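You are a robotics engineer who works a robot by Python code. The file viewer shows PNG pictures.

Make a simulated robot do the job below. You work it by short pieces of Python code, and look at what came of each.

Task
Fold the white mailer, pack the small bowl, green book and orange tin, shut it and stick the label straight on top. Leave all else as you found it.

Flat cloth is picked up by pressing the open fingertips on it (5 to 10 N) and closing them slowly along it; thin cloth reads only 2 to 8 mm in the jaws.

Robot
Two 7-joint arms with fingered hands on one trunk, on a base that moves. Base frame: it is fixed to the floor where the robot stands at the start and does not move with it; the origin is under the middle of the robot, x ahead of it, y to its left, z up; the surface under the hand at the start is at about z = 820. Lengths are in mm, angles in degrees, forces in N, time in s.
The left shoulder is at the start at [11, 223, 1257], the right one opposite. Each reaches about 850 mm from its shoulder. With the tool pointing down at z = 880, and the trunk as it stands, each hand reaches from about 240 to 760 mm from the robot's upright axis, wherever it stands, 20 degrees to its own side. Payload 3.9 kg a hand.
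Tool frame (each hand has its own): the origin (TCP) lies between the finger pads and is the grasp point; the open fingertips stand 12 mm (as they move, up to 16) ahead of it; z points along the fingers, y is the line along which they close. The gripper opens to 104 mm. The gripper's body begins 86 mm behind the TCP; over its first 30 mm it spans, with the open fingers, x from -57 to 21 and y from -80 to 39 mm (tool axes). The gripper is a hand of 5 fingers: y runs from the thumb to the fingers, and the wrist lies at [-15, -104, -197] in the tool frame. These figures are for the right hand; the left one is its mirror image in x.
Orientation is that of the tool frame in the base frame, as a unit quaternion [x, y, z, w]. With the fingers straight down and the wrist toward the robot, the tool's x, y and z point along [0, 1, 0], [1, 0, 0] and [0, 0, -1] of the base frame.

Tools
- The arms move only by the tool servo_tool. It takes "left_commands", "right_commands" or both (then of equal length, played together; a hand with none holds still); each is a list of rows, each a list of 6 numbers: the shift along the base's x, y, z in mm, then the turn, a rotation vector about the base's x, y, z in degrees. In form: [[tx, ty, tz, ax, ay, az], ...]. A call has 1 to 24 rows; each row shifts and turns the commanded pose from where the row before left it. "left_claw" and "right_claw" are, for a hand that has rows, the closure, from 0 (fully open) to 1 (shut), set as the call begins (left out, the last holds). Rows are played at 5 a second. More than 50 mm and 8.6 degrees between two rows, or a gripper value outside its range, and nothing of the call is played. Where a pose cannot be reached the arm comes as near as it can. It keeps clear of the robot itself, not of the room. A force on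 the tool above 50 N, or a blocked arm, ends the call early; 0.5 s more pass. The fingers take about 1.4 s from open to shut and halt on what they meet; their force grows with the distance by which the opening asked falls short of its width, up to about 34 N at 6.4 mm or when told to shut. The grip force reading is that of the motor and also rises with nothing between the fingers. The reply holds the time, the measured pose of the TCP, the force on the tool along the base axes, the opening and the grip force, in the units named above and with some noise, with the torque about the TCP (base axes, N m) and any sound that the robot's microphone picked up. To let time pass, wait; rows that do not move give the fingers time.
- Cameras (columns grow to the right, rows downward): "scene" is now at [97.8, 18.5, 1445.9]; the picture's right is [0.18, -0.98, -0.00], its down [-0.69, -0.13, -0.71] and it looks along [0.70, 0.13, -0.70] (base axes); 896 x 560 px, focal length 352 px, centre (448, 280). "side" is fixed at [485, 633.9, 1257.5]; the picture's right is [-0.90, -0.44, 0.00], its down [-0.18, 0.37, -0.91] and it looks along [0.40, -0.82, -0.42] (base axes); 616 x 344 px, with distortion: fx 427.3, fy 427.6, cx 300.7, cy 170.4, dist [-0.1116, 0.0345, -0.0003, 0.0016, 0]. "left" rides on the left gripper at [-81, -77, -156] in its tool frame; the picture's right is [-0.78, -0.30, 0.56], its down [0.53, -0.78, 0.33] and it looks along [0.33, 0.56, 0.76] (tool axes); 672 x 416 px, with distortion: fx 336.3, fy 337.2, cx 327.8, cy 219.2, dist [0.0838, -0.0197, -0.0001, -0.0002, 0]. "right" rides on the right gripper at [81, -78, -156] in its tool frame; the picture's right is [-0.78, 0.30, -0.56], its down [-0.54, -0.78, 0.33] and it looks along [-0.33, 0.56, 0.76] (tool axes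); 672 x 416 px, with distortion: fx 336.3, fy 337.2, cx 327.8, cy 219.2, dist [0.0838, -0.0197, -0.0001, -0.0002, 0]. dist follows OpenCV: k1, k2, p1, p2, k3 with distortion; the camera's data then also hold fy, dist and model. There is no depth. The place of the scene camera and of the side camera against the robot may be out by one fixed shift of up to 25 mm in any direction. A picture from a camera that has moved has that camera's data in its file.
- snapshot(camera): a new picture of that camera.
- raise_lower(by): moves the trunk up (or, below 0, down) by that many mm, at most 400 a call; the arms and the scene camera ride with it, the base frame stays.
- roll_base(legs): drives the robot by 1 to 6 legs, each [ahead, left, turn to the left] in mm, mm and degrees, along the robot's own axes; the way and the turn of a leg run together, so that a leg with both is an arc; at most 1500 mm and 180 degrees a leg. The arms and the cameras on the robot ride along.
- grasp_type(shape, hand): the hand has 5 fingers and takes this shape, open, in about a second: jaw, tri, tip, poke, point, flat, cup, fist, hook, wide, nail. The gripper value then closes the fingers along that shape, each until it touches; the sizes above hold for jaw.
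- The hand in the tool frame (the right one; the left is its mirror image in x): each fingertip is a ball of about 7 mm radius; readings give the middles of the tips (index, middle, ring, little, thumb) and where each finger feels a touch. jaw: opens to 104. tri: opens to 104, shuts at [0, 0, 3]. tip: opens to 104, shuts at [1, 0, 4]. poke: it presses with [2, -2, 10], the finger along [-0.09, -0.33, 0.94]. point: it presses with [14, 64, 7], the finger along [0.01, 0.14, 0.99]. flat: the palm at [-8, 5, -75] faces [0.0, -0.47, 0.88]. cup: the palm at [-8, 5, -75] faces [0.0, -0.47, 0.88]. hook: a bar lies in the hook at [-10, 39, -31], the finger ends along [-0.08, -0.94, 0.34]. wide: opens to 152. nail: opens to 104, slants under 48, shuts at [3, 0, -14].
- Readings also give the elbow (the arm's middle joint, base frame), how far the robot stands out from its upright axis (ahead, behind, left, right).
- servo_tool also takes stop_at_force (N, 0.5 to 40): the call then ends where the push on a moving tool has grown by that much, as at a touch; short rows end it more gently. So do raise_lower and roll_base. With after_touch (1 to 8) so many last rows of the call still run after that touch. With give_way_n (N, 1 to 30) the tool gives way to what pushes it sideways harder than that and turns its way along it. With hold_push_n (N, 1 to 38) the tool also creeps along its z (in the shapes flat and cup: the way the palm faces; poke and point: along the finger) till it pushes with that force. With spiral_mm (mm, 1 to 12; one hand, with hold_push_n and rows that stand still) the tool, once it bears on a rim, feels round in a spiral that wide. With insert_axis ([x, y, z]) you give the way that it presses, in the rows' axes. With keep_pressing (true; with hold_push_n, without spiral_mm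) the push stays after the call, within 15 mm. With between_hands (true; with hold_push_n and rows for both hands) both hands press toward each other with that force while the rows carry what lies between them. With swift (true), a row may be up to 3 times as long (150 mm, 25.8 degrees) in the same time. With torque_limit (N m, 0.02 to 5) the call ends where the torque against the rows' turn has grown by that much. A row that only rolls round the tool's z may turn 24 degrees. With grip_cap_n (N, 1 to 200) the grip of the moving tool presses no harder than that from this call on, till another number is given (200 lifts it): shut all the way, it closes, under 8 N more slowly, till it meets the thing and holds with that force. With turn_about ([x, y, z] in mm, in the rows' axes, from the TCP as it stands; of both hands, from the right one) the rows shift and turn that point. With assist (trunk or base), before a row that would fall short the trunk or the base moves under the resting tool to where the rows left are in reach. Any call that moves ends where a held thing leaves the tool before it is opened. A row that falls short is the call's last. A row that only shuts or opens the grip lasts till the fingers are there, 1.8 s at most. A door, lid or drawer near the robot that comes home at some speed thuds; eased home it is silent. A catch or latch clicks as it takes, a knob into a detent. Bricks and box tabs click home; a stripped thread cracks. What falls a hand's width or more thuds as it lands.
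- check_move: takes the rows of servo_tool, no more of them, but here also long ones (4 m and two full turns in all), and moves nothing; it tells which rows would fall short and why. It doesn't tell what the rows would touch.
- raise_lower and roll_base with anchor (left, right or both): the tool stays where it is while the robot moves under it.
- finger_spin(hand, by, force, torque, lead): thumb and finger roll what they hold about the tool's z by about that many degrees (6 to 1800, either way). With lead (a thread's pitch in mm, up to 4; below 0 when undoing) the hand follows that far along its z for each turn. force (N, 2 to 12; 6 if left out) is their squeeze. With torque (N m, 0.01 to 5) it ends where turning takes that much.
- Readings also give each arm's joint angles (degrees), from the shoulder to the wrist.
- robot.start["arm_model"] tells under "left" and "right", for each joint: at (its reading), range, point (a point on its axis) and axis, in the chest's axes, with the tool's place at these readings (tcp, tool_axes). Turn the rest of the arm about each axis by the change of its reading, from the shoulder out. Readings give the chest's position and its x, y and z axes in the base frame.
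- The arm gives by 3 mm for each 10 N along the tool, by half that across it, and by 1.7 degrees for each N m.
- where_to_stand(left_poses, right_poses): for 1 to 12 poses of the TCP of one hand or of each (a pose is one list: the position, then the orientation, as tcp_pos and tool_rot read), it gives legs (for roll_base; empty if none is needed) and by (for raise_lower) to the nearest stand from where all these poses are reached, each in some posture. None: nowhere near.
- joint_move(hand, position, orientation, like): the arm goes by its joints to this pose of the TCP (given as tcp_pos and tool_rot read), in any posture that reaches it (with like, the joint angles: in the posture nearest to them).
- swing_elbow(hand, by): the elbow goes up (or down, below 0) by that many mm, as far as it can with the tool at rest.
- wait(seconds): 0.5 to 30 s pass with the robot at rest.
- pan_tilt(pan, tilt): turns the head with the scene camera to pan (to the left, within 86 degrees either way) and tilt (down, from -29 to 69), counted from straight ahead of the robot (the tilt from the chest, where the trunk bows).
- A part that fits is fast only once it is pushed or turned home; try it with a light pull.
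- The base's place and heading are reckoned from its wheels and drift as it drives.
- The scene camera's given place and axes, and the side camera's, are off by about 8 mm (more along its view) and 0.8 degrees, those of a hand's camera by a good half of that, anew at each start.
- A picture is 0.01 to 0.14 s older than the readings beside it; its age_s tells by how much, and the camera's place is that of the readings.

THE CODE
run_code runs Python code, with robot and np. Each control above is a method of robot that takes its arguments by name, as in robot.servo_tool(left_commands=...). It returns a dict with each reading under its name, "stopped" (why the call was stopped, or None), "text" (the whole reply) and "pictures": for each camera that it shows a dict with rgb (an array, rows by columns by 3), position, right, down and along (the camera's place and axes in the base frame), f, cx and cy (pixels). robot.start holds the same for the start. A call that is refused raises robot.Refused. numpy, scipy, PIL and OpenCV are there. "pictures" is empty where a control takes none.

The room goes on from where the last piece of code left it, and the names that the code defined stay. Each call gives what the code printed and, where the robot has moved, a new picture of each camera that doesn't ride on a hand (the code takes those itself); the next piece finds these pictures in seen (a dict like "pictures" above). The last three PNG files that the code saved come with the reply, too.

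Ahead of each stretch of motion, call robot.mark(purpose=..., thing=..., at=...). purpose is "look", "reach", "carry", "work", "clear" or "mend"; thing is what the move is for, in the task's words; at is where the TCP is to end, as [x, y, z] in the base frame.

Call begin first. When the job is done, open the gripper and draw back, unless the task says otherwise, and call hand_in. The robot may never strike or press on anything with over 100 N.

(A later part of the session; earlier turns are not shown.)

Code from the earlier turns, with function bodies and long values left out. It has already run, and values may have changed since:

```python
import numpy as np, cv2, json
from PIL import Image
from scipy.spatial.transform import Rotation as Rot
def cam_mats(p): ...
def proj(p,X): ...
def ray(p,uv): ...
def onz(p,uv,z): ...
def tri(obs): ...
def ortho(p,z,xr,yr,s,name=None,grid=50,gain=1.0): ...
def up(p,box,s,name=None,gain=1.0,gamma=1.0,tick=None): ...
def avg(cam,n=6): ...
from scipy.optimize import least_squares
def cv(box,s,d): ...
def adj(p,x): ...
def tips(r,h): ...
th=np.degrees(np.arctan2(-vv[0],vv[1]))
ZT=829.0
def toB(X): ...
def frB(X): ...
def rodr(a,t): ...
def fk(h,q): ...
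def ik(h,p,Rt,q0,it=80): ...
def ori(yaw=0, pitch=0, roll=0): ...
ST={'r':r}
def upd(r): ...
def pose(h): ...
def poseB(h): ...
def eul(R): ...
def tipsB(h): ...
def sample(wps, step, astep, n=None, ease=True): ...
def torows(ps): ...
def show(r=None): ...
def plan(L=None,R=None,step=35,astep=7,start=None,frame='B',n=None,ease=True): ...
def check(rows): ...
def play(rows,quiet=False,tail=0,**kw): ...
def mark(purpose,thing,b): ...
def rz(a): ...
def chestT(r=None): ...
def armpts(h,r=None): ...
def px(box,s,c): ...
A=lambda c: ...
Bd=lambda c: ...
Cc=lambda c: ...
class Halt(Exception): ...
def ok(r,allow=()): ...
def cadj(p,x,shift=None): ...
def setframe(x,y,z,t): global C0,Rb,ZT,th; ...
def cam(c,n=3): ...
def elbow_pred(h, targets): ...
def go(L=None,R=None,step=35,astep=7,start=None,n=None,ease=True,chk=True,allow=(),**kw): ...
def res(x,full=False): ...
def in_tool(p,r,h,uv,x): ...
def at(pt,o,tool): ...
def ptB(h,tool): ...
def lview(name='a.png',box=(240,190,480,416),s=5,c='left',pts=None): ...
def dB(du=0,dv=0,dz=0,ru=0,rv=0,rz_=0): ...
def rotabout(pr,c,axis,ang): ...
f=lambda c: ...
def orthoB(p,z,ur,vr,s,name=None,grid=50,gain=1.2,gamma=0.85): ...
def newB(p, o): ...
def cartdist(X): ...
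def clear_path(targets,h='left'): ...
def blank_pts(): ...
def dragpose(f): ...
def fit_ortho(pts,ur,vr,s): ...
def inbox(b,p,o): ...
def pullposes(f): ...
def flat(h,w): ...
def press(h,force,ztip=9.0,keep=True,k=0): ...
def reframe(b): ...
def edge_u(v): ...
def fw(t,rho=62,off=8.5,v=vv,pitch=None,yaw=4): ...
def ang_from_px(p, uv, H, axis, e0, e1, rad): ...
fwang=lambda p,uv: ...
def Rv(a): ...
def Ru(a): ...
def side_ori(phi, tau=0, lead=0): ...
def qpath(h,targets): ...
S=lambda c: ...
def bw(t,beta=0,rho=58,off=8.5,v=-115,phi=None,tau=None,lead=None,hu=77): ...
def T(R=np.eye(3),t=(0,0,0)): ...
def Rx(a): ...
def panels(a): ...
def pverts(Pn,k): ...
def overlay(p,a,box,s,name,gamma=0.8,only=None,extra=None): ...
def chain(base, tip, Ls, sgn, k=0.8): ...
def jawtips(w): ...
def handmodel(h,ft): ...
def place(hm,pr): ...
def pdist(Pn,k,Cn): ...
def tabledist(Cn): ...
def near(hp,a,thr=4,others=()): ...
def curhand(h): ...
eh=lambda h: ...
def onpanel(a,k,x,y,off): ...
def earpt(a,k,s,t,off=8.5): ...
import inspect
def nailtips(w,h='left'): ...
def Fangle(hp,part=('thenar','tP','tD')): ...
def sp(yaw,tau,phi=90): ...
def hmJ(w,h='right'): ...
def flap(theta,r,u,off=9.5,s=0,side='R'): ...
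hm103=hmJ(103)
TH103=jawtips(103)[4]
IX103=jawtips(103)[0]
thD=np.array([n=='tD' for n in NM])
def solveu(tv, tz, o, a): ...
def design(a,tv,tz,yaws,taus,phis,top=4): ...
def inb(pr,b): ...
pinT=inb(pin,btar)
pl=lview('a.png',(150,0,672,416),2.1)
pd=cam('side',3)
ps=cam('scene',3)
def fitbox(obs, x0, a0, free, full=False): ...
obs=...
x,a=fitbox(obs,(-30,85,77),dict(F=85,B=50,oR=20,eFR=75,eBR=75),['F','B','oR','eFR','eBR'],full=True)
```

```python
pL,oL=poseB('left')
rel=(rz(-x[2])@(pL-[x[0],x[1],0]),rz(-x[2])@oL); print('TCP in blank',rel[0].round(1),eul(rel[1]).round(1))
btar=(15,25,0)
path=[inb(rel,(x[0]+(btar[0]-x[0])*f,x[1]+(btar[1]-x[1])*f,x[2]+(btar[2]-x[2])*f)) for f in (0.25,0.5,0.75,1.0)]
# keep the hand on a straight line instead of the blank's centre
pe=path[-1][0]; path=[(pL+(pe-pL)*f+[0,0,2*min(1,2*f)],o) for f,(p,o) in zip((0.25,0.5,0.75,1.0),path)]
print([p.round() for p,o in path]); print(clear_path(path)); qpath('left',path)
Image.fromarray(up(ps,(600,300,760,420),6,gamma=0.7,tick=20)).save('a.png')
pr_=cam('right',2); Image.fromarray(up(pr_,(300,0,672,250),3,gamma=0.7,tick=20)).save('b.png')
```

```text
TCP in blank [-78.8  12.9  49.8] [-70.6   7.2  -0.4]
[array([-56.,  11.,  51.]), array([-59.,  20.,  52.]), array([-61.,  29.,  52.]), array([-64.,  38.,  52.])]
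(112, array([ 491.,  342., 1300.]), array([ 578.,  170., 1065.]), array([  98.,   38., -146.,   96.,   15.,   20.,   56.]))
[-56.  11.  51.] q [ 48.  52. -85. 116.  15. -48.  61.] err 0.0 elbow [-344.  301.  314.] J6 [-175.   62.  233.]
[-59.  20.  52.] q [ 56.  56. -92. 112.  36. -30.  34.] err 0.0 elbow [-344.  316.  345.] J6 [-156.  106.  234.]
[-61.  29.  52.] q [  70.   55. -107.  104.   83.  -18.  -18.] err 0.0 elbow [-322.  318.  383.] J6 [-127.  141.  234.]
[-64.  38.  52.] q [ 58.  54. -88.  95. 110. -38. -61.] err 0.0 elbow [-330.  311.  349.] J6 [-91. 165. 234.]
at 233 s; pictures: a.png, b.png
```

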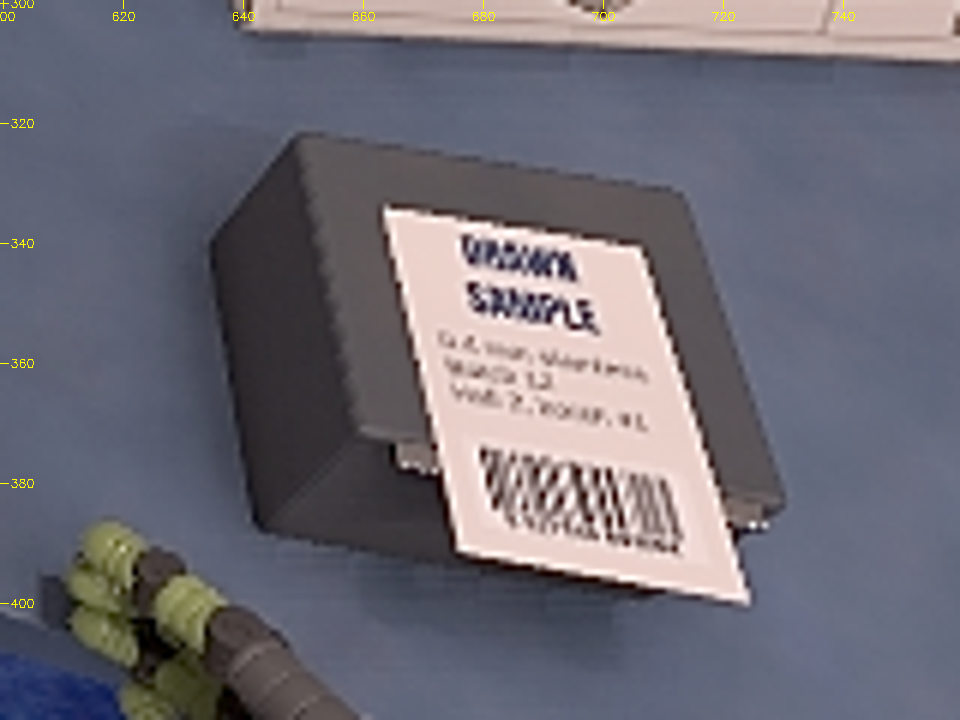

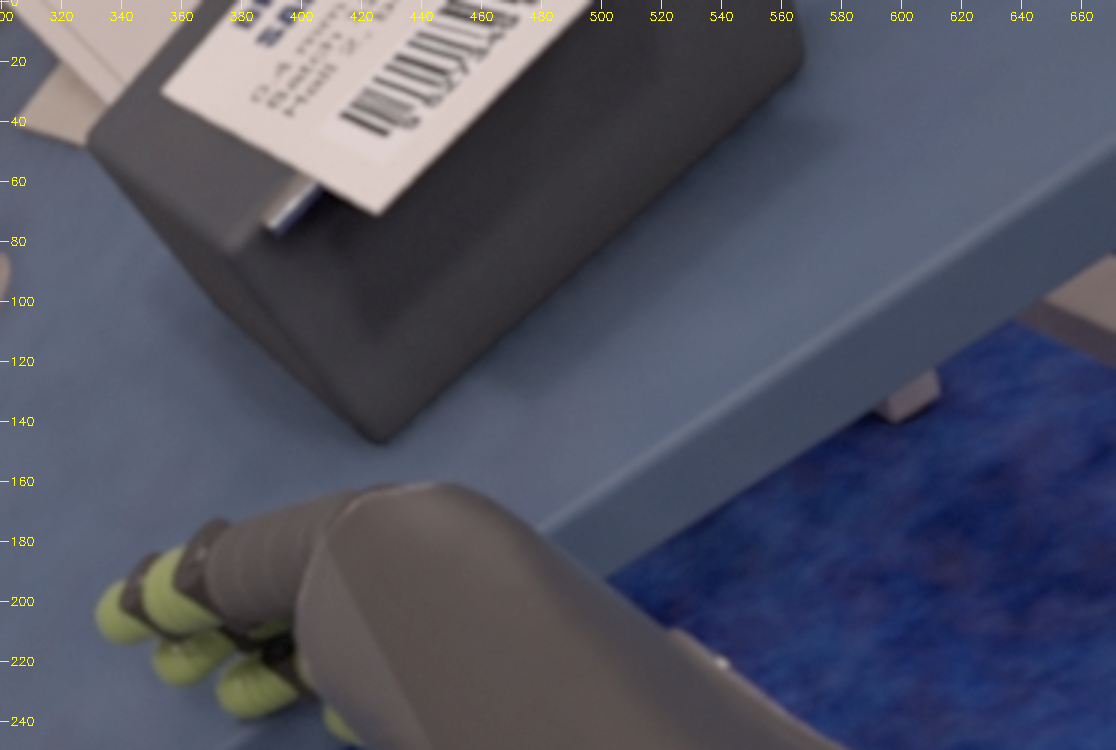

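```python
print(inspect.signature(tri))
def trib(*L):
    A=np.zeros((3,3)); b=np.zeros(3)
    for p,uv in L:
        t,v=ray(p,[uv]); v=v[0]/np.linalg.norm(v[0]); M=np.eye(3)-np.outer(v,v); A+=M; b+=M@t
    X=np.linalg.solve(A,b); return toB(X).round(1)
f=lambda X,Y,box,s:(X/s+box[0]-.5,Y/s+box[1]-.5)
print('label FL',trib((ps,f(456,550,(600,300),6)),(pr_,f(378,214,(300,0),3))),'label RL',trib((ps,f(384,208,(600,300),6)),(pr_,f(161,92,(300,0),3))))
print('disp FL top',trib((ps,f(358,432,(600,300),6)),(pr_,f(234,250,(300,0),3))),'FL bottom',trib((ps,f(257,530,(600,300),6)),(pr_,f(381,443,(300,0),3))),'RL top',trib((ps,f(300,134,(600,300),6)),(pr_,f(87,140,(300,0),3))))
mark('mend','white mailer (turn it back)',path[-1][0])
go(L=path,step=15,astep=5)
print(ST['r']['left_fingertips'],ST['r']['left_joint angles'],ST['r']['left_elbow'])
ps=cam('scene',2); pd=cam('side',2)
Image.fromarray(up(pd,(240,80,520,344),3.6,gamma=0.8,tick=20)).save('a.png')
Image.fromarray(up(ps,(320,150,620,420),3.4,gamma=0.8,tick=20)).save('b.png')
```

```text
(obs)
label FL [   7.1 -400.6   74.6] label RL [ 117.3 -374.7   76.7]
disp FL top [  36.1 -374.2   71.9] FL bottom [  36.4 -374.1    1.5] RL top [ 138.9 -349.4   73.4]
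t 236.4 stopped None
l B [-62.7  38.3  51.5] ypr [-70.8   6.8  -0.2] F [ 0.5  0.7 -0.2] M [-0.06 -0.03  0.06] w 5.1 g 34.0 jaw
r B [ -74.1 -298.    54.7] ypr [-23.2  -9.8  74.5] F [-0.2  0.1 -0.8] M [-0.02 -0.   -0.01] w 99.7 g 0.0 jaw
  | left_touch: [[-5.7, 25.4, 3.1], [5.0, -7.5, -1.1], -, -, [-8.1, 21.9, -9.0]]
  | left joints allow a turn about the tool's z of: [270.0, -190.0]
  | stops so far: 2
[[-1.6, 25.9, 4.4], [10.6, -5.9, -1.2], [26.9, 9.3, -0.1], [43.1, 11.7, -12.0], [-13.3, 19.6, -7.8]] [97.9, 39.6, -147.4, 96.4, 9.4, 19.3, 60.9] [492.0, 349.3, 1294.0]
at 236 s; pictures: scene, side, a.png, b.png
```

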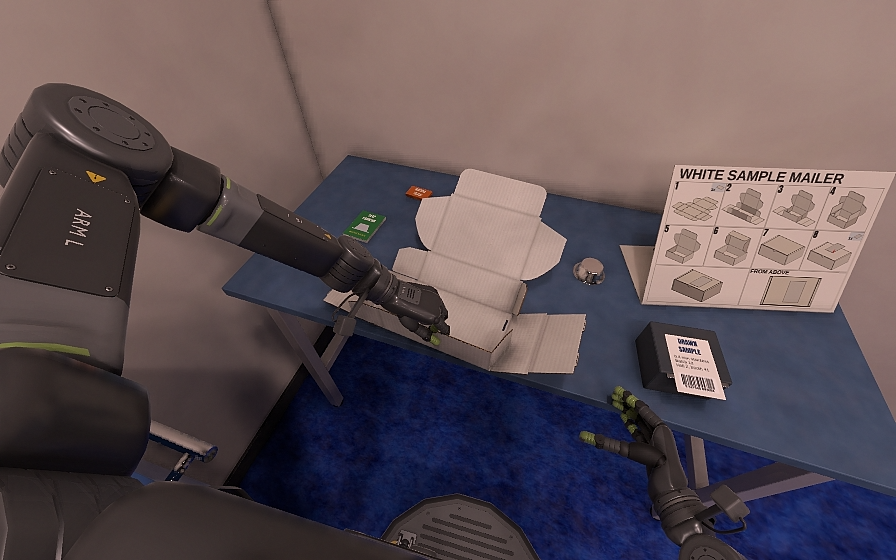

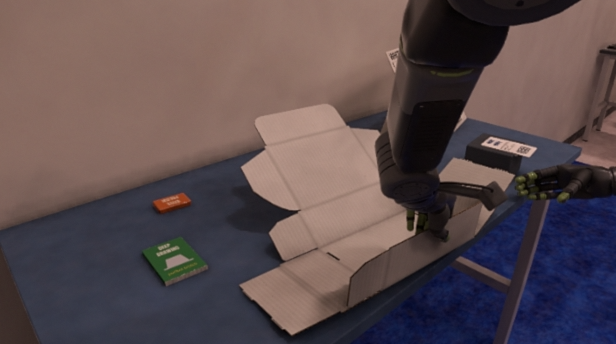

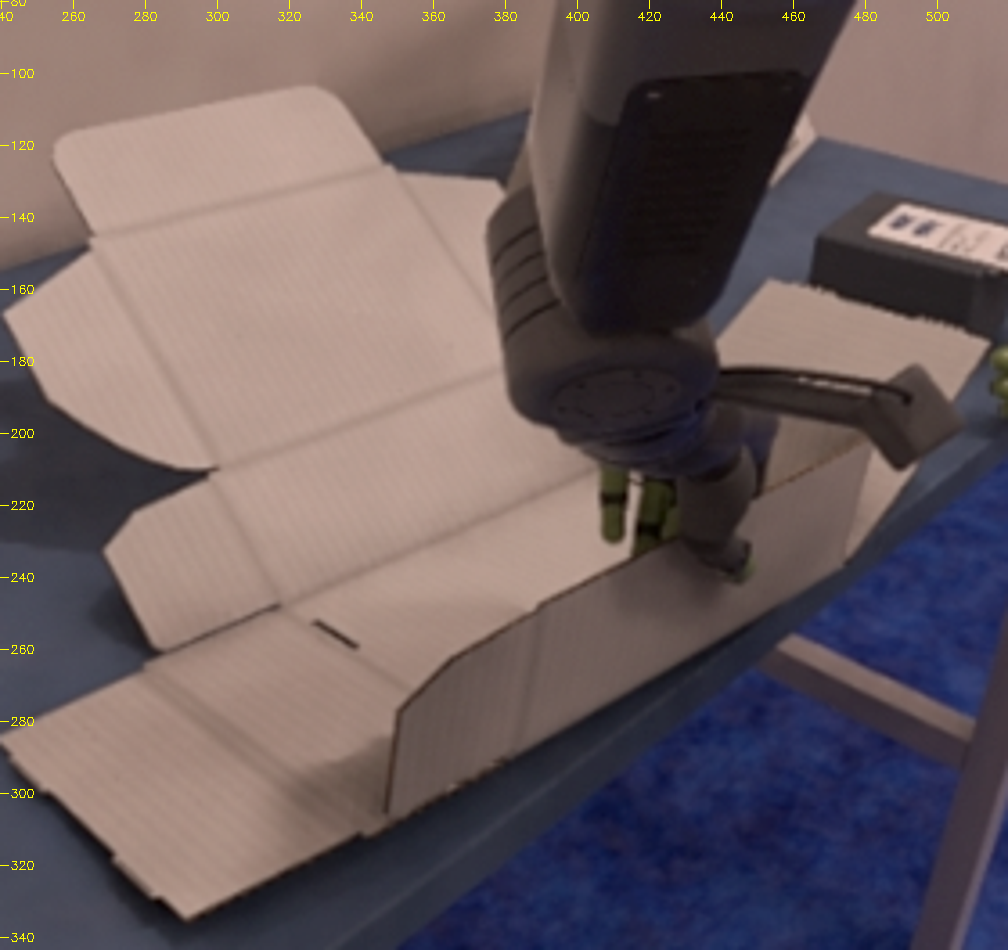

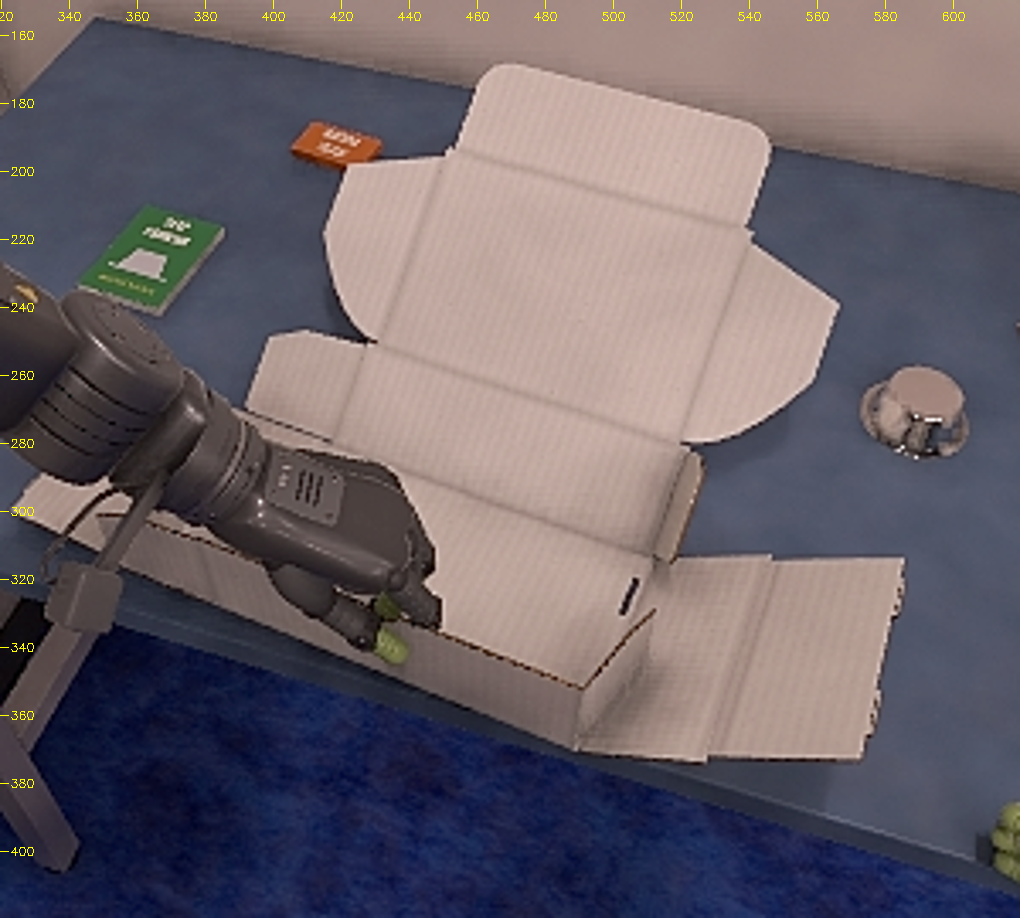

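```python
obs=[(pd,(240,80),3.6,[('base',56,112.5,315,622),('base',26,112.5,357,646),('inL',74.5,71,186,920),('inR',74.5,71,769,281),('inR',74.5,-71,990,342),('lid',150,110,90,241),('lid',150,-110,393,165),('base',-76.5,-119,845,565),('eFL',72,60,398,712)]),
     (ps,(320,150),3.4,[('base',56,-112.5,637,579),('base',26,-112.5,622,614),('inR',74.5,71,904,558),('inR',74.5,-71,864,757),('outR',78,-78.5,706,763),('outR',78,78.5,771,555),('inL',74.5,71,19,519),('lid',150,-110,753,231),('lid',150,110,446,150),('front',77,118,582,688),('base',-76.5,-119,577,749),('eFR',72,-60,655,609),('eBR',70,2.5,672,563)])]
x,a=fitbox(obs,(15,25,0),dict(F=85,B=40,oR=30,eFR=75,eBR=75),['F','B','oR','eFR','eBR'],full=True)
```

```text
pose [18.4 25.9 -0.3  7.6  5.6  0.2] {'F': 79.9, 'B': 41.8, 'oR': 31.3, 'eFR': 76.0, 'eBR': 77.8} rms 1.08 max 4.4
at 236 s; pictures: none, as the robot has not moved
```

```python
reframe((18.2,25.9,-0.3)); print([round(edge_u(v),1) for v in (-270,-200,0,100,200)])
pL,oL=poseB('left'); down=rotabout((pL,oL),(77,0,0),(0,1,0),-5.4); print(pL.round(1),down[0].round(1),eul(down[1]).round(1))
hmLJ=hmJ(103,'left'); TLJ=jawtips(103)*[-1,1,1]; MIDL=(TLJ[0]+TLJ[1])/2
for ui in (-38,-30,-22):
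    for yaw in (-30,-40,-50,-60,-68):
        o=ori(yaw,-10,0); pr=at((ui,-5,9),o,MIDL); hp=place(hmLJ,pr)
        print(ui,yaw,Fangle(hp),'thumb',(pr[0]+o@TLJ[4]).round(),'TCP',pr[0].round(),near(hp,dict(F=89,B=89,oR=90,sR=90,eFR=90,eBR=90)))
```

```text
[np.float64(-50.3), np.float64(-58.5), np.float64(-82.1), np.float64(-94.0), np.float64(-105.8)]
[-80.9  11.9  51.5] [-85.1  11.9  36.4] [-71.2   8.6   4.9]
-38 -30 (57, 'tP') thumb [-139.   50.   31.] TCP [-88.  21.  23.] base:{iD: 1, mD: -1, rD: 3} table:mD 1
-38 -40 (68, 'tP') thumb [-128.   67.   31.] TCP [-83.  30.  23.] base:{iD: 1, mD: -1, rD: 3} table:mD 1
-38 -50 (79, 'tP') thumb [-114.   81.   31.] TCP [-76.  37.  23.] base:{iD: 1, mD: -1, rD: 3} table:mD 1
-38 -60 (90, 'thenar') thumb [-98.  93.  31.] TCP [-69.  43.  23.] base:{iD: 1, mD: -1, rD: 3} front:{thenar: -1, tP: 1} table:mD 1
-38 -68 (98, 'tP') thumb [-83. 101.  31.] TCP [-62.  47.  23.] base:{iD: 1, mD: -1, rD: 3} front:{thenar: -4, tP: -11, tD: -6} table:mD 1
-30 -30 (66, 'tP') thumb [-131.   50.   31.] TCP [-80.  21.  23.] base:{iD: 1, mD: -1, rD: 3} table:mD 1
-30 -40 (75, 'tP') thumb [-120.   67.   31.] TCP [-75.  30.  23.] base:{iD: 1, mD: -1, rD: 3} table:mD 1
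-30 -50 (86, 'thenar') thumb [-106.   81.   31.] TCP [-68.  37.  23.] base:{iD: 1, mD: -1, rD: 3} front:{thenar: 3} table:mD 1
-30 -60 (96, 'thenar') thumb [-90.  93.  31.] TCP [-61.  43.  23.] base:{iD: 1, mD: -1, rD: 3} front:{thenar: -4, tP: -7, tD: 0} table:mD 1
-30 -68 (110, 'tD') thumb [-75. 101.  31.] TCP [-54.  47.  23.] base:{iD: 1, mD: -1, rD: 3} front:{thenar: 0, tP: -7, tD: -7} table:mD 1
-22 -30 (74, 'tP') thumb [-123.   50.   31.] TCP [-72.  21.  23.] base:{iD: 1, mD: -1, rD: 3} table:mD 1
-22 -40 (83, 'thenar') thumb [-112.   67.   31.] TCP [-67.  30.  23.] base:{iD: 1, mD: -1, rD: 3} table:mD 1
-22 -50 (92, 'thenar') thumb [-98.  81.  31.] TCP [-60.  37.  23.] base:{iD: 1, mD: -1, rD: 3} front:{thenar: -2, tP: -2} table:mD 1
-22 -60 (101, 'tP') thumb [-82.  93.  31.] TCP [-53.  43.  23.] base:{iD: 1, mD: -1, rD: 3} front:{thenar: -2, tP: -10, tD: -8} table:mD 1
-22 -68 (124, 'tD') thumb [-67. 101.  31.] TCP [-46.  47.  23.] base:{iD: 1, mD: -1, rD: 3} front:{tP: 1, tD: 1} table:mD 1
at 236 s; pictures: none, as the robot has not moved
```

```python
oH1=ori(-33,-10,0); H1=at((-24,-5,9),oH1,MIDL)
print(clear_path([down,(H1[0]+[0,0,8],oH1)]))
mark('mend','white mailer (set it down)',down[0])
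go(L=[down],step=6,astep=3,quiet=True); print(ST['r']['left_contact_force'])
mark('reach','white mailer (hold its floor)',H1[0])
r=ok(play({'left_commands':[dB()]*3},left_claw=0.0,quiet=True)); print(ST['r']['left_fingertips'])
pL,oL=poseB('left')
go(L=[(np.array([-80,16,38.]),ori(-52,0,2)),(H1[0]+[-2,0,9],oH1)],step=15,astep=7)
print(tipsB('left').round(1),ST['r']['left_joint angles'],ST['r']['left_elbow'])
ps=cam('scene',2); pd=cam('side',2)
a4=dict(F=78,B=42,oR=30,eFR=76,eBR=78)
overlay(ps,a4,(320,200,620,420),3.4,'b.png'); overlay(pd,a4,(230,130,520,344),3.6,'a.png');
```

```text
(218, array([ 502.,  313., 1304.]), array([ 535.,  127., 1067.]), array([  99.,   33., -146.,  103.,   43.,  -17.,   64.]))
[0.6, 0.2, 1.3]
[[-5.1, 59.3, 3.0], [10.4, 59.6, 3.8], [28.0, 59.0, 0.3], [43.5, 57.1, -19.1], [0.0, -59.4, 1.7]]
t 241.2 stopped None
l B [-76.8  23.8  30.9] ypr [-32.9 -10.3   0. ] F [ 0.6 -0.3  0.2] M [-0.03 -0.01  0.  ] w 96.7 g 0.0 jaw
r B [ -90.2 -324.8   54.3] ypr [-22.9  -9.8  74.5] F [-0.3  0.2  0.5] M [-0.02 -0.01 -0.02] w 99.7 g 0.1 jaw
  | left joints allow a turn about the tool's z of: [0.0, -150.0]
  | stops so far: 2
[[ -31.   -11.8   17.3]
 [ -22.5    1.1   16.5]
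 [ -12.9   15.9   20. ]
 [  -3.2   28.    39.5]
 [-126.2   55.7   39.9]] [98.2, 33.9, -146.3, 104.0, 43.2, -18.2, 62.6] [503.0, 318.4, 1303.1]
at 242 s; pictures: scene, side, b.png, a.png
```

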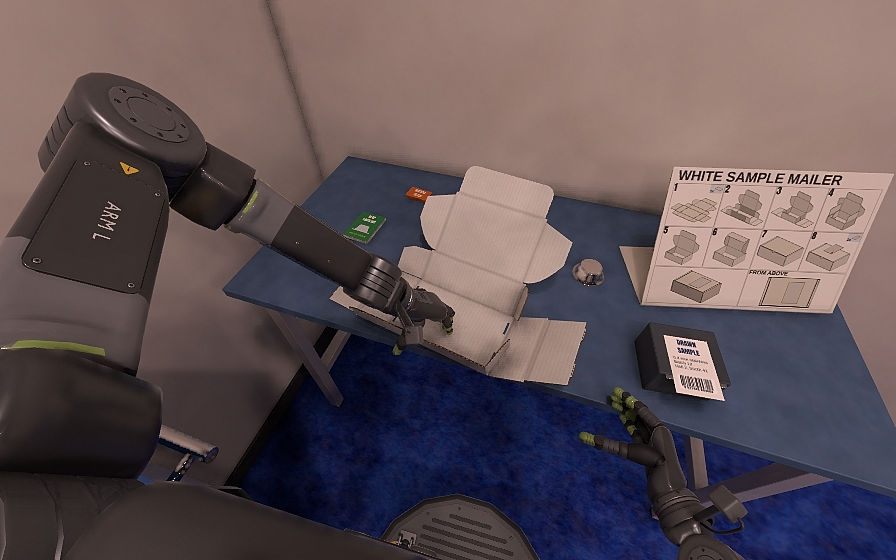

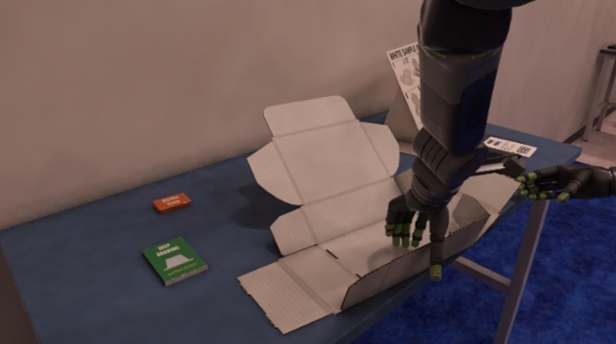

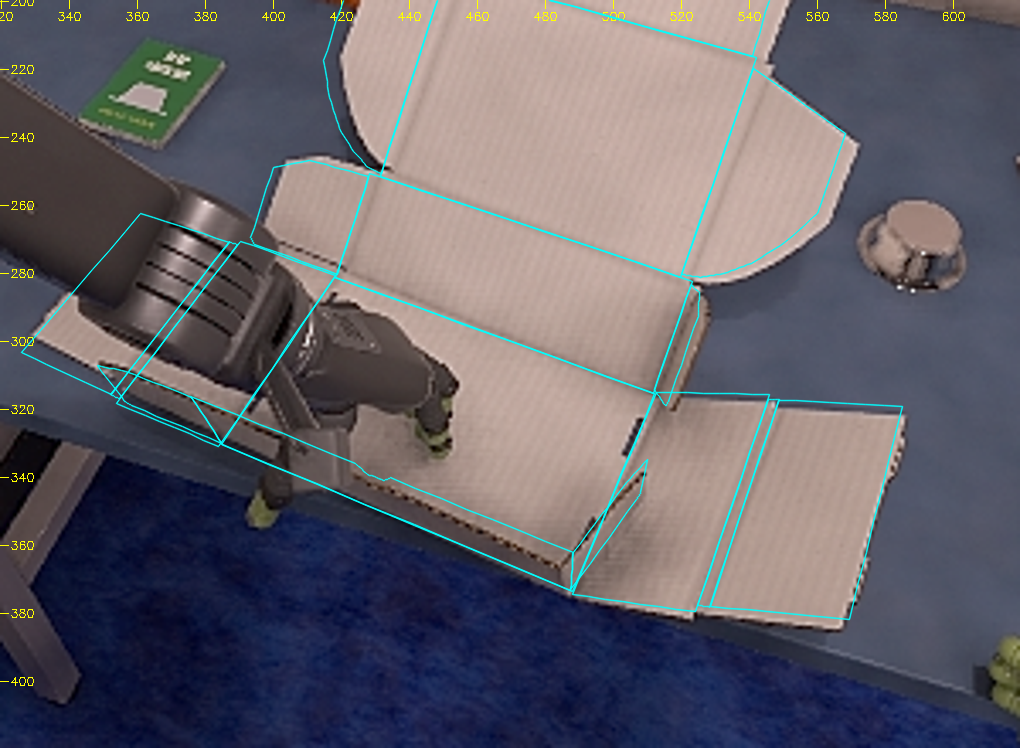

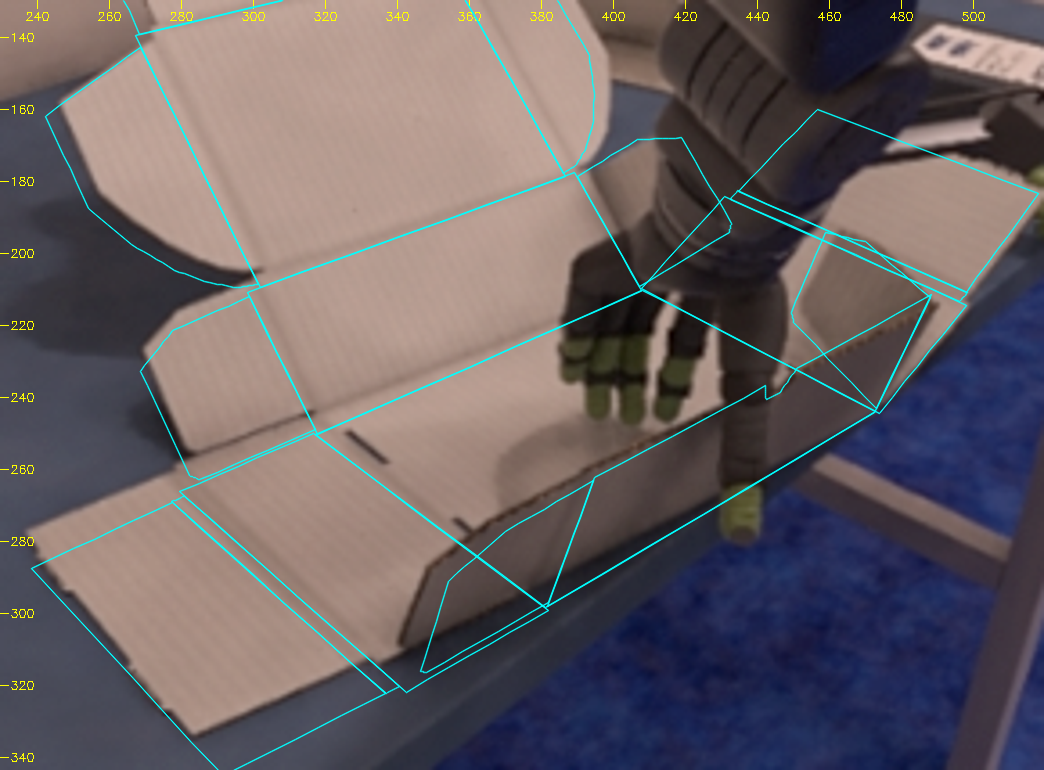

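```python
obs=[(ps,(320,200),3.4,[('base',56,-112.5,641,420),('base',26,-112.5,625,456),('inR',74.5,71,905,416),('inR',74.5,-71,843,628),('outR',78,-78.5,692,619),('inL',74.5,71,34,339),('lid',150,-110,774,66),('front',77,118,561,567),('eFR',72,-60,645,470),('eBR',70,2.5,673,410),('dR',68,119,859,145)])]
x,a=fitbox(obs,(0,0,0),a4,['F','B','oR','eFR','eBR'])
reframe(x[:3]); a4=a
H1=at((-24,-5,9),oH1,MIDL)
go(L=[(H1[0]+[0,0,3],oH1)],quiet=True)
r=ok(play({'left_commands':[dB(0,0,-2),dB(0,0,-2),dB(0,0,-1)]+[dB()]*2},hold_push_n=24,keep_pressing=False))
print(tipsB('left').round(1))
```

```text
pose [ 2.  -2.2 -2.2] {'F': 72.7, 'B': 40.4, 'oR': 31.2, 'eFR': 75.9, 'eBR': 77.0} rms 0.32 max 0.8
t 246.9 stopped None
l B [-69.4  22.1  21.6] ypr [-33.1  -6.7   0.6] F [-5.2  0.3 24.7] M [-0.58 -1.23 -0.08] w 93.7 g 0.1 jaw
r B [ -82.  -326.6   52.6] ypr [-20.6  -9.7  74.5] F [-1.  -0.5 -0.7] M [-0.03 -0.01 -0.02] w 99.7 g 0.0 jaw
  | left_mean force: [-3.25, 1.72, 23.25]
  | left_touch: [-, [8.1, 57.6, 11.4], -, -, -]
  | right_mean force: [0.13, 0.38, 0.0]
  | left joints allow a turn about the tool's z of: [0.0, -160.0]
  | stops so far: 2
[[ -23.2  -14.2   11.6]
 [ -17.2    0.8   11.6]
 [  -5.    13.5   14.7]
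 [   3.7   26.1   34.3]
 [-118.3   54.4   27.8]]
at 247 s; pictures: scene, side
```

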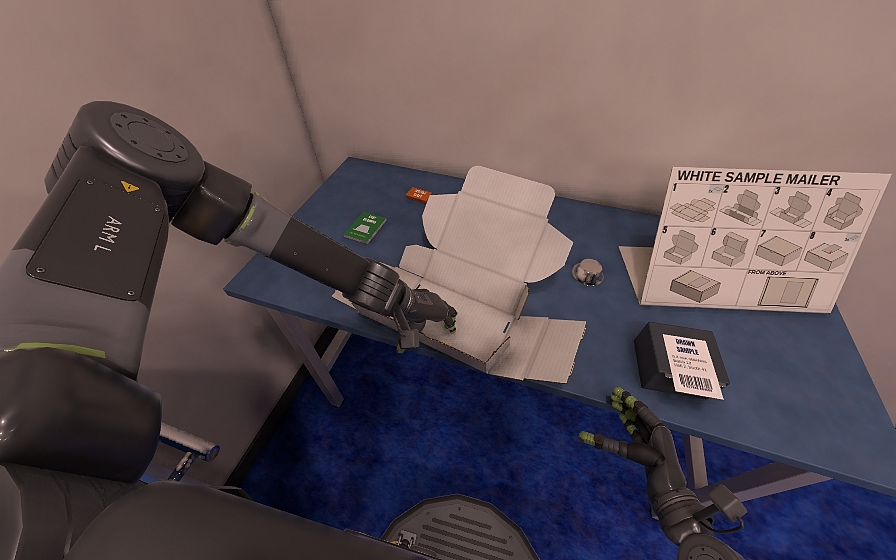

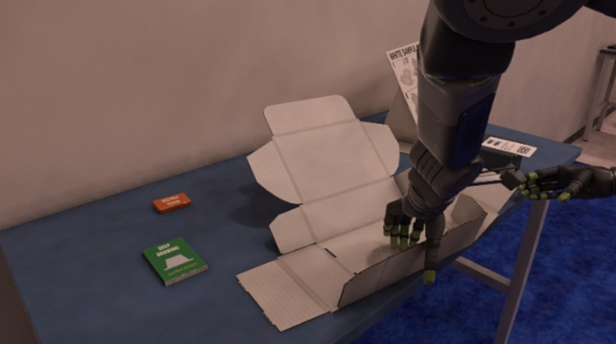

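```python
def dispdist(Cn):
    # label dispenser as a box, in the base frame
    q=(frB(Cn)-DISP[0])@rz(DISP[1]); lo=np.array([-26,-125,0]); hi=np.array([108,0,77])
    return np.linalg.norm(np.maximum(np.maximum(lo-q,q-hi),0),axis=1)
DISP=(frB([33,-397,0]),th+16)
aa=dict(a4,oR=82,eFR=84,eBR=85); Pn=panels(aa); res=[]
for r_ in (92,100,108):
  for y_ in (14,20,26,32):
    for t_ in (6,12,18):
      for f_ in (56,62,68,74):
        for u_ in (50,58):
            o=sp(y_,t_,f_); pr=at(flap(82,r_,u_),o,TH103); Cn,Rr,_=place(hm103,pr)
            c={k:(pdist(Pn,k,Cn)-Rr)[~thD].min() for k in ('dR','back','lid','eBR','outR','inR')}; c['table']=(tabledist(Cn)-Rr).min()-2; c['disp']=(dispdist(Cn)-Rr).min()-5
            ix=pr[0]+o@IX103; off=(ix[0]-77)*np.sin(np.radians(40))-(ix[2]-1)*np.cos(np.radians(40)); c['off']=off-8; c['hook']=(ix[1]+116)*0.8
            res.append((round(min(c.values()),1),r_,y_,t_,f_,u_,ix.round(),{k:round(v) for k,v in c.items()}))
res.sort(key=lambda x:-x[0])
for r_ in res[:8]: print(r_)
```

```text
(np.float64(-1.1), 108, 20, 6, 56, 58, array([ 154., -115.,   47.]), {'dR': -1, 'back': 10, 'lid': 8, 'eBR': 12, 'outR': 37, 'inR': 21, 'table': 0, 'disp': 3, 'off': 6, 'hook': 1})
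(np.float64(-2.4), 92, 20, 18, 62, 58, array([ 162., -119.,   44.]), {'dR': -1, 'back': 19, 'lid': 17, 'eBR': 20, 'outR': 28, 'inR': 20, 'table': 1, 'disp': 26, 'off': 14, 'hook': -2})
(np.float64(-2.4), 100, 26, 18, 56, 58, array([ 155., -115.,   41.]), {'dR': -2, 'back': 13, 'lid': 13, 'eBR': 14, 'outR': 33, 'inR': 19, 'table': 1, 'disp': 36, 'off': 12, 'hook': 1})
(np.float64(-2.5), 92, 20, 18, 62, 50, array([ 154., -119.,   44.]), {'dR': -2, 'back': 12, 'lid': 12, 'eBR': 13, 'outR': 28, 'inR': 20, 'table': 1, 'disp': 27, 'off': 9, 'hook': -2})
(np.float64(-3.1), 108, 20, 6, 56, 50, array([ 146., -115.,   47.]), {'dR': -3, 'back': 2, 'lid': 3, 'eBR': 4, 'outR': 37, 'inR': 21, 'table': 0, 'disp': 4, 'off': 1, 'hook': 1})
(np.float64(-3.3), 108, 26, 6, 56, 58, array([ 150., -105.,   47.]), {'dR': -3, 'back': 7, 'lid': 3, 'eBR': 9, 'outR': 36, 'inR': 20, 'table': 0, 'disp': 2, 'off': 4, 'hook': 9})
(np.float64(-3.7), 108, 20, 12, 56, 50, array([ 148., -121.,   48.]), {'dR': -4, 'back': 4, 'lid': 7, 'eBR': 6, 'outR': 39, 'inR': 21, 'table': 4, 'disp': 24, 'off': 2, 'hook': -4})
(np.float64(-3.7), 108, 20, 12, 56, 58, array([ 156., -121.,   48.]), {'dR': -3, 'back': 12, 'lid': 11, 'eBR': 14, 'outR': 39, 'inR': 21, 'table': 4, 'disp': 23, 'off': 7, 'hook': -4})
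at 247 s; pictures: none, as the robot has not moved
```

```python
def chk(seq,hm=hm103,other='left',step=12,thr=5):
    # seq: list of (angles, pose); angles are interpolated
    for (a0_,p0),(a1_,p1) in zip(seq,seq[1:]):
        S=sample([p0,p1],step,6,ease=False)
        for i,w in enumerate(S[1:],1):
            f=i/(len(S)-1); a={k:a0_.get(k,0)*(1-f)+a1_.get(k,0)*f for k in set(a0_)|set(a1_)}
            hp=place(hm,w); s_=near(hp,a,thr=thr,others=[curhand(other)] if other else ()); dd=(dispdist(hp[0])-hp[1]).min()
            if s_ or dd<15: print(w[0].round(),s_,'disp %.0f'%dd if dd<15 else '')
pR,oR=poseB('right')
A=lambda **k:dict(a4,**k)
seq=[(A(),(pR,oR)),
     (A(),at((-75,-285,56),sp(-8,11,84),TH103)),
     (A(),at(flap(31,140,-18,15),sp(2,11,85),TH103)),
     (A(oR=45),at(flap(45,130,-8),sp(5,13,80),TH103)),
     (A(oR=60),at(flap(60,118,18),sp(10,15,72),TH103)),
     (A(oR=72,eFR=80),at(flap(72,106,48),sp(16,17,65),TH103)),
     (A(oR=82,eFR=84,eBR=84),at(flap(82,99,55),sp(21,17,62),TH103))]
chk(seq)
for a_,pr in seq: print(pr[0].round(),(pr[0]+pr[1]@IX103).round(),'n_y %.2f'%(pr[1][:,1]@[0,np.sin(np.radians(a_['oR'])),np.cos(np.radians(a_['oR']))]))
qpath('right',[p for _,p in seq[1:]])
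```

```text
[ -71. -322.   52.] table:lD 2 
[ -61. -316.   52.] table:lD -0 
[ -50. -311.   51.] table:lD -1 
[ -39. -306.   51.] table:lD -1 
[ -28. -301.   51.] table:lD -1 
[ -18. -296.   50.] table:lD -1 disp 14
[  -9. -289.   51.] table:lD 0 disp 10
[  -1. -282.   52.] table:lD 1 disp 12
[   7. -276.   53.] table:lD 2 disp 13
[  16. -269.   53.] table:lD 3 disp 14
[  24. -262.   54.] table:lD 4 disp 11
[  32. -255.   55.] table:lD 4 disp 3
[  41. -248.   56.]  disp -2
[  43. -240.   61.]  disp -3
[  45. -233.   66.] inR:{tD: 4} disp 1
[  48. -225.   71.] inR:{tD: 2} disp 2
[  50. -217.   77.] inR:{tD: 0} disp 2
[  56. -209.   78.] inR:{tD: 1} disp -0
[  62. -200.   79.] inR:{tD: 1} disp 0
[  68. -192.   80.] inR:{tD: 1} disp 4
[  74. -184.   81.] inR:{tD: 0} disp 10
[  81. -177.   80.] inR:{tD: 1} disp 15
[  88. -170.   79.] inR:{tD: 1} 
[  95. -162.   77.] dR:{iD: -1} inR:{tD: 1} 
[ 102. -155.   76.] dR:{iM: -1, iD: -2} inR:{tD: 0} 
[ 104. -144.   74.] dR:{iP: 3, iM: -5, iD: -3} inR:{tD: 1} 
[ 107. -133.   72.] dR:{iP: -8, iM: -8, iD: 1} inR:{tD: 0} 
[ -82. -327.   53.] [ -26. -343.   48.] n_y -0.32
[ -18. -296.   50.] [  40. -301.   50.] n_y -0.17
[  41. -248.   56.] [  98. -243.   56.] n_y -0.06
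[  50. -217.   77.] [ 107. -210.   72.] n_y -0.09
[  74. -184.   81.] [ 130. -174.   69.] n_y -0.07
[ 102. -155.   76.] [ 155. -143.   57.] n_y -0.00
[ 107. -133.   72.] [ 158. -117.   50.] n_y 0.12
[ -18. -296.   50.] q [  1.  49. -47.  97.  67.  16.  60.] err 0.0 elbow [-318. -676.  234.] J6 [-149. -474.   84.]
[  41. -248.   56.] q [ 30.  47. -73.  83.  51.  20.  87.] err 0.0 elbow [-217. -641.  256.] J6 [ -58. -446.   87.]
[  50. -217.   77.] q [ 35.  46. -74.  87.  53.   9.  90.] err 0.0 elbow [-198. -633.  266.] J6 [ -38. -417.  124.]
[  74. -184.   81.] q [ 54.  41. -94.  81.  55.   7. 104.] err 0.0 elbow [-139. -600.  308.] J6 [   4. -385.  150.]
[ 102. -155.   76.] q [  73.   30. -122.   69.   54.   16.  129.] err 0.0 elbow [ -84. -532.  367.] J6 [  54. -356.  163.]
[ 107. -133.   72.] q [  77.   21. -132.   61.   49.   24.  143.] err 0.0 elbow [ -72. -487.  379.] J6 [  78. -335.  164.]
at 247 s; pictures: none, as the robot has not moved
```

```python
seq=[(A(),(pR,oR)),
     (A(),at((-80,-290,66),sp(-10,20,85),TH103)),
     (A(),at(flap(31,148,-22,13),sp(0,21,86),TH103)),
     (A(oR=45),at(flap(45,134,-12),sp(4,22,82),TH103)),
     (A(oR=60),at(flap(60,114,22),sp(9,22,72),TH103)),
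     (A(oR=71,eFR=80),at(flap(71,96,56),sp(15,21,64),TH103)),
     (A(oR=82,eFR=84,eBR=84),at(flap(82,94,57),sp(21,19,62),TH103))]
chk(seq)
for a_,pr in seq: print(pr[0].round(),(pr[0]+pr[1]@IX103).round(),'n_y %.2f'%(pr[1][:,1]@[0,np.sin(np.radians(a_['oR'])),np.cos(np.radians(a_['oR']))]))
qpath('right',[p for _,p in seq[1:]])
```

```text
[ -23. -304.   62.]  disp 13
[ -15. -297.   62.]  disp 10
[  -6. -290.   62.]  disp 5
[   3. -283.   62.]  disp 8
[  11. -277.   63.]  disp 9
[  20. -270.   63.]  disp 10
[  28. -263.   63.]  disp 11
[  37. -256.   63.] inR:{tD: 4} disp 9
[  39. -248.   68.] inR:{tD: 4} disp 15
[  41. -239.   73.] inR:{tD: 3} 
[  44. -230.   77.] inR:{tD: 2} 
[  46. -222.   82.] inR:{tD: 1} 
[  53. -214.   82.] inR:{tD: 1} 
[  59. -207.   81.] inR:{tD: 2} 
[  66. -199.   80.] inR:{tD: 2} 
[  72. -192.   80.] inR:{tD: 1} 
[  78. -185.   79.] inR:{tD: 0} 
[  86. -178.   76.] inR:{tD: 1} 
[  94. -171.   72.] inR:{tD: 1} 
[ 102. -164.   69.] inR:{tD: 1} 
[ 110. -157.   65.] inR:{tD: 1} 
[ 110. -145.   66.] dR:{iP: 4, iM: 2} stripR:{tD: 5} inR:{tD: 1} 
[ 109. -134.   67.] dR:{iP: -4, iM: -4} stripR:{tD: 4} inR:{tD: 1} 
[ -82. -327.   53.] [ -26. -343.   48.] n_y -0.32
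[ -23. -304.   62.] [  35. -311.   62.] n_y -0.17
[  37. -256.   63.] [  95. -253.   64.] n_y -0.07
[  46. -222.   82.] [ 104. -216.   79.] n_y -0.08
[  78. -185.   79.] [ 135. -177.   67.] n_y -0.11
[ 110. -157.   65.] [ 164. -147.   46.] n_y -0.06
[ 109. -134.   67.] [ 161. -118.   46.] n_y 0.11
[ -23. -304.   62.] q [-18.  29. -11. 107.  63. -16.  40.] err 0.0 elbow [-421. -613.  178.] J6 [-159. -470.  124.]
[  37. -256.   63.] q [  4.  34. -26.  93.  82. -18.  27.] err 0.0 elbow [-314. -611.  185.] J6 [ -69. -443.  126.]
[  46. -222.   82.] q [ 10.  31. -28.  94.  67. -25.  44.] err 0.0 elbow [-289. -592.  182.] J6 [ -46. -412.  156.]
[  78. -185.   79.] q [ 20.  25. -30.  85.  65. -35.  51.] err 0.0 elbow [-244. -550.  183.] J6 [   3. -375.  169.]
[ 110. -157.   65.] q [ 30.  19. -33.  69.  73. -42.  46.] err 0.0 elbow [-199. -508.  199.] J6 [  57. -350.  166.]
[ 109. -134.   67.] q [ 35.  16. -34.  60.  80. -46.  38.] err 0.0 elbow [-180. -483.  209.] J6 [  79. -332.  165.]
at 247 s; pictures: none, as the robot has not moved
```

```python
seq[1]=(A(),at((-88,-268,66),sp(-10,21,85),TH103))
mark('work','white mailer (raise right side wall)',seq[-1][1][0])
go(R=[p for _,p in seq[1:5]],step=20)
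print(tipsB('right').round(),ST['r']['right_joint angles'])
ps=cam('scene',2)
overlay(ps,A(oR=60),(400,200,640,420),4,'a.png');
```

```text
t 251.3 stopped None
l B [-69.6  22.3  20.6] ypr [-33.1  -6.5   0.5] F [-6.6  2.1 25.7] M [-0.68 -1.32 -0.08] w 95.2 g 0.0 jaw
r B [  80.7 -182.5   78.9] ypr [  1.9 -16.8  67.1] F [0.  0.1 0.2] M [0.06 0.03 0.  ] w 95.3 g 0.1 jaw
  | left_touch: [-, [7.8, 63.9, 11.2], -, -, -]
  | right_touch: [-, -, -, -, [6.3, -59.7, 5.7]]
  | right joints allow a turn about the tool's z of: [120.0, -90.0]
  | stops so far: 2
[[ 137. -176.   67.]
 [ 134. -182.   51.]
 [ 130. -191.   38.]
 [ 126. -213.   31.]
 [  23. -183.   96.]] [17.0, 19.7, -22.7, 85.1, 60.9, -41.1, 47.9]
at 252 s; pictures: scene, side, a.png
```

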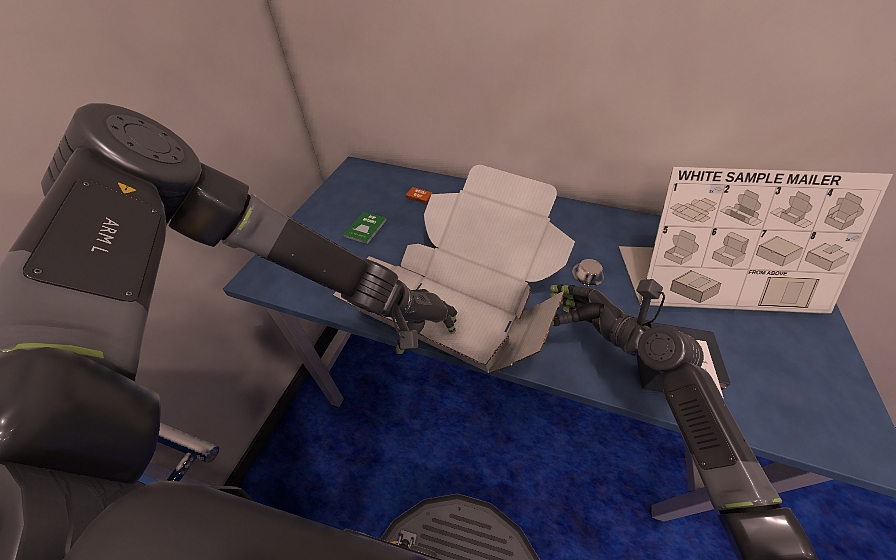

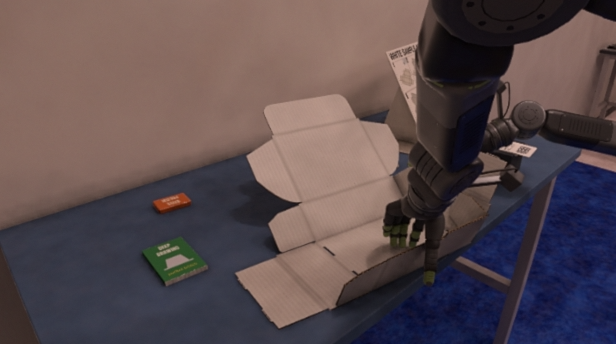

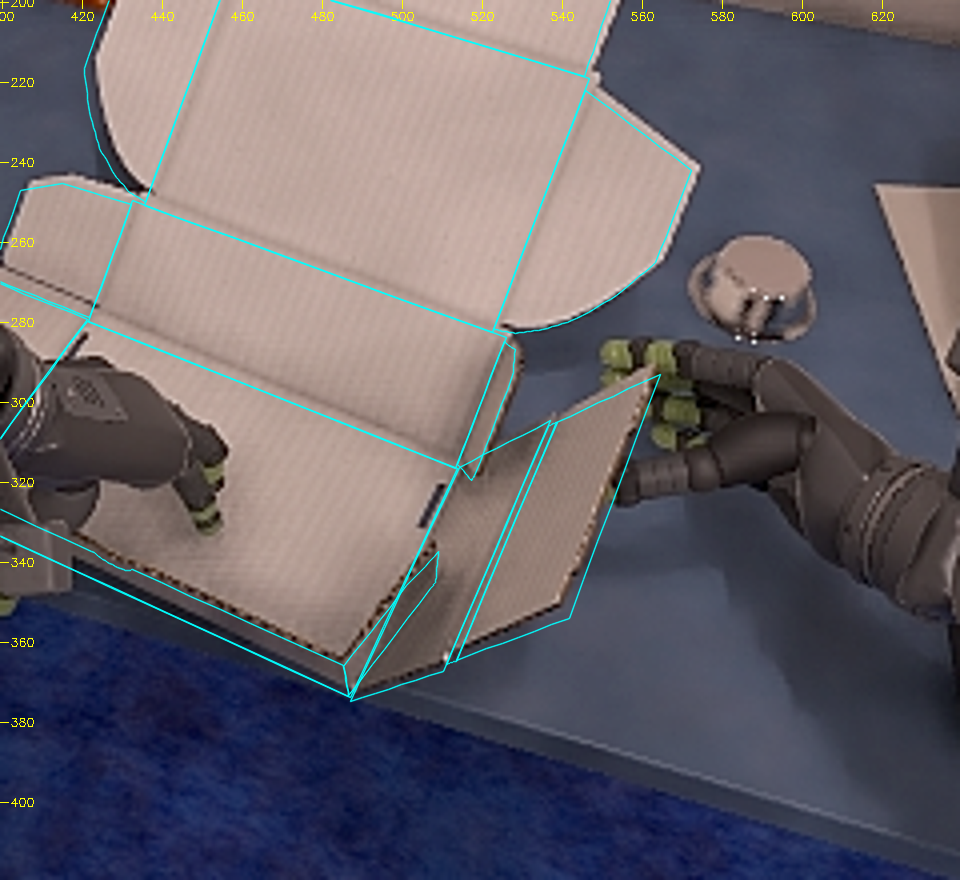

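```python
obs=[(ps,(400,200),4,[('base',56,-112.5,442,485),('base',26,-112.5,423,526),('base',56,112.5,87,333),('inR',74.5,71,655,362),('inR',74.5,-71,560,602),('outR',78,-78.5,443,657),('lid',150,-110,600,75),('front',77,118,341,656),('eFR',72,-60,432,541),('dR',68,119,700,167),('base',-76.5,-119,352,690)])]
x,a=fitbox(obs,(0,0,0),A(oR=60),['F','B','oR','eFR'])
reframe(x[:3]); a4=dict(a,oR=31)
seq2=[(A(oR=71,eFR=80),at(flap(71,96,55),sp(15,21,64),TH103)),(A(oR=82,eFR=84,eBR=84),at(flap(82,95,56),sp(21,19,62),TH103))]
go(R=[p for _,p in seq2],step=16)
print(tipsB('right').round())
ps=cam('scene',2); pr_=cam('right',2)
overlay(ps,A(oR=82,eFR=84,eBR=84),(400,200,640,420),4,'a.png');
overlay(pr_,A(oR=82,eFR=84,eBR=84),(100,60,560,416),2.4,'b.png',only=['back','eBR','outR','inR','dR','lid']);
```

```text
pose [ 7.8  0.1 -1. ] {'F': 71.0, 'B': 40.3, 'oR': 61.8, 'eFR': 79.1} rms 0.53 max 1.2
t 255.7 stopped None
l B [-76.5  22.1  20.4] ypr [-32.4  -6.5   0.6] F [-4.3  0.3 25.2] M [-0.63 -1.32 -0.08] w 93.6 g 0.1 jaw
r B [ 108.6 -135.5   68.3] ypr [ 11.2 -26.6  68.7] F [-0.9 -1.9 -0.8] M [ 0.04 -0.02  0.05] w 92.8 g 0.1 jaw
  | left_touch: [-, [8.1, 61.8, 10.7], -, -, [1.7, -37.3, -48.5]]
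  | right_touch: [[15.0, 38.4, -45.4], -, -, -, [4.4, -56.2, 7.7]]
  | right joints allow a turn about the tool's z of: [70.0, -50.0]
  | stops so far: 2
[[ 161. -121.   47.]
 [ 155. -127.   31.]
 [ 151. -136.   19.]
 [ 150. -159.   13.]
 [  60. -144.   92.]]
at 257 s; pictures: scene, side, a.png, b.png
```

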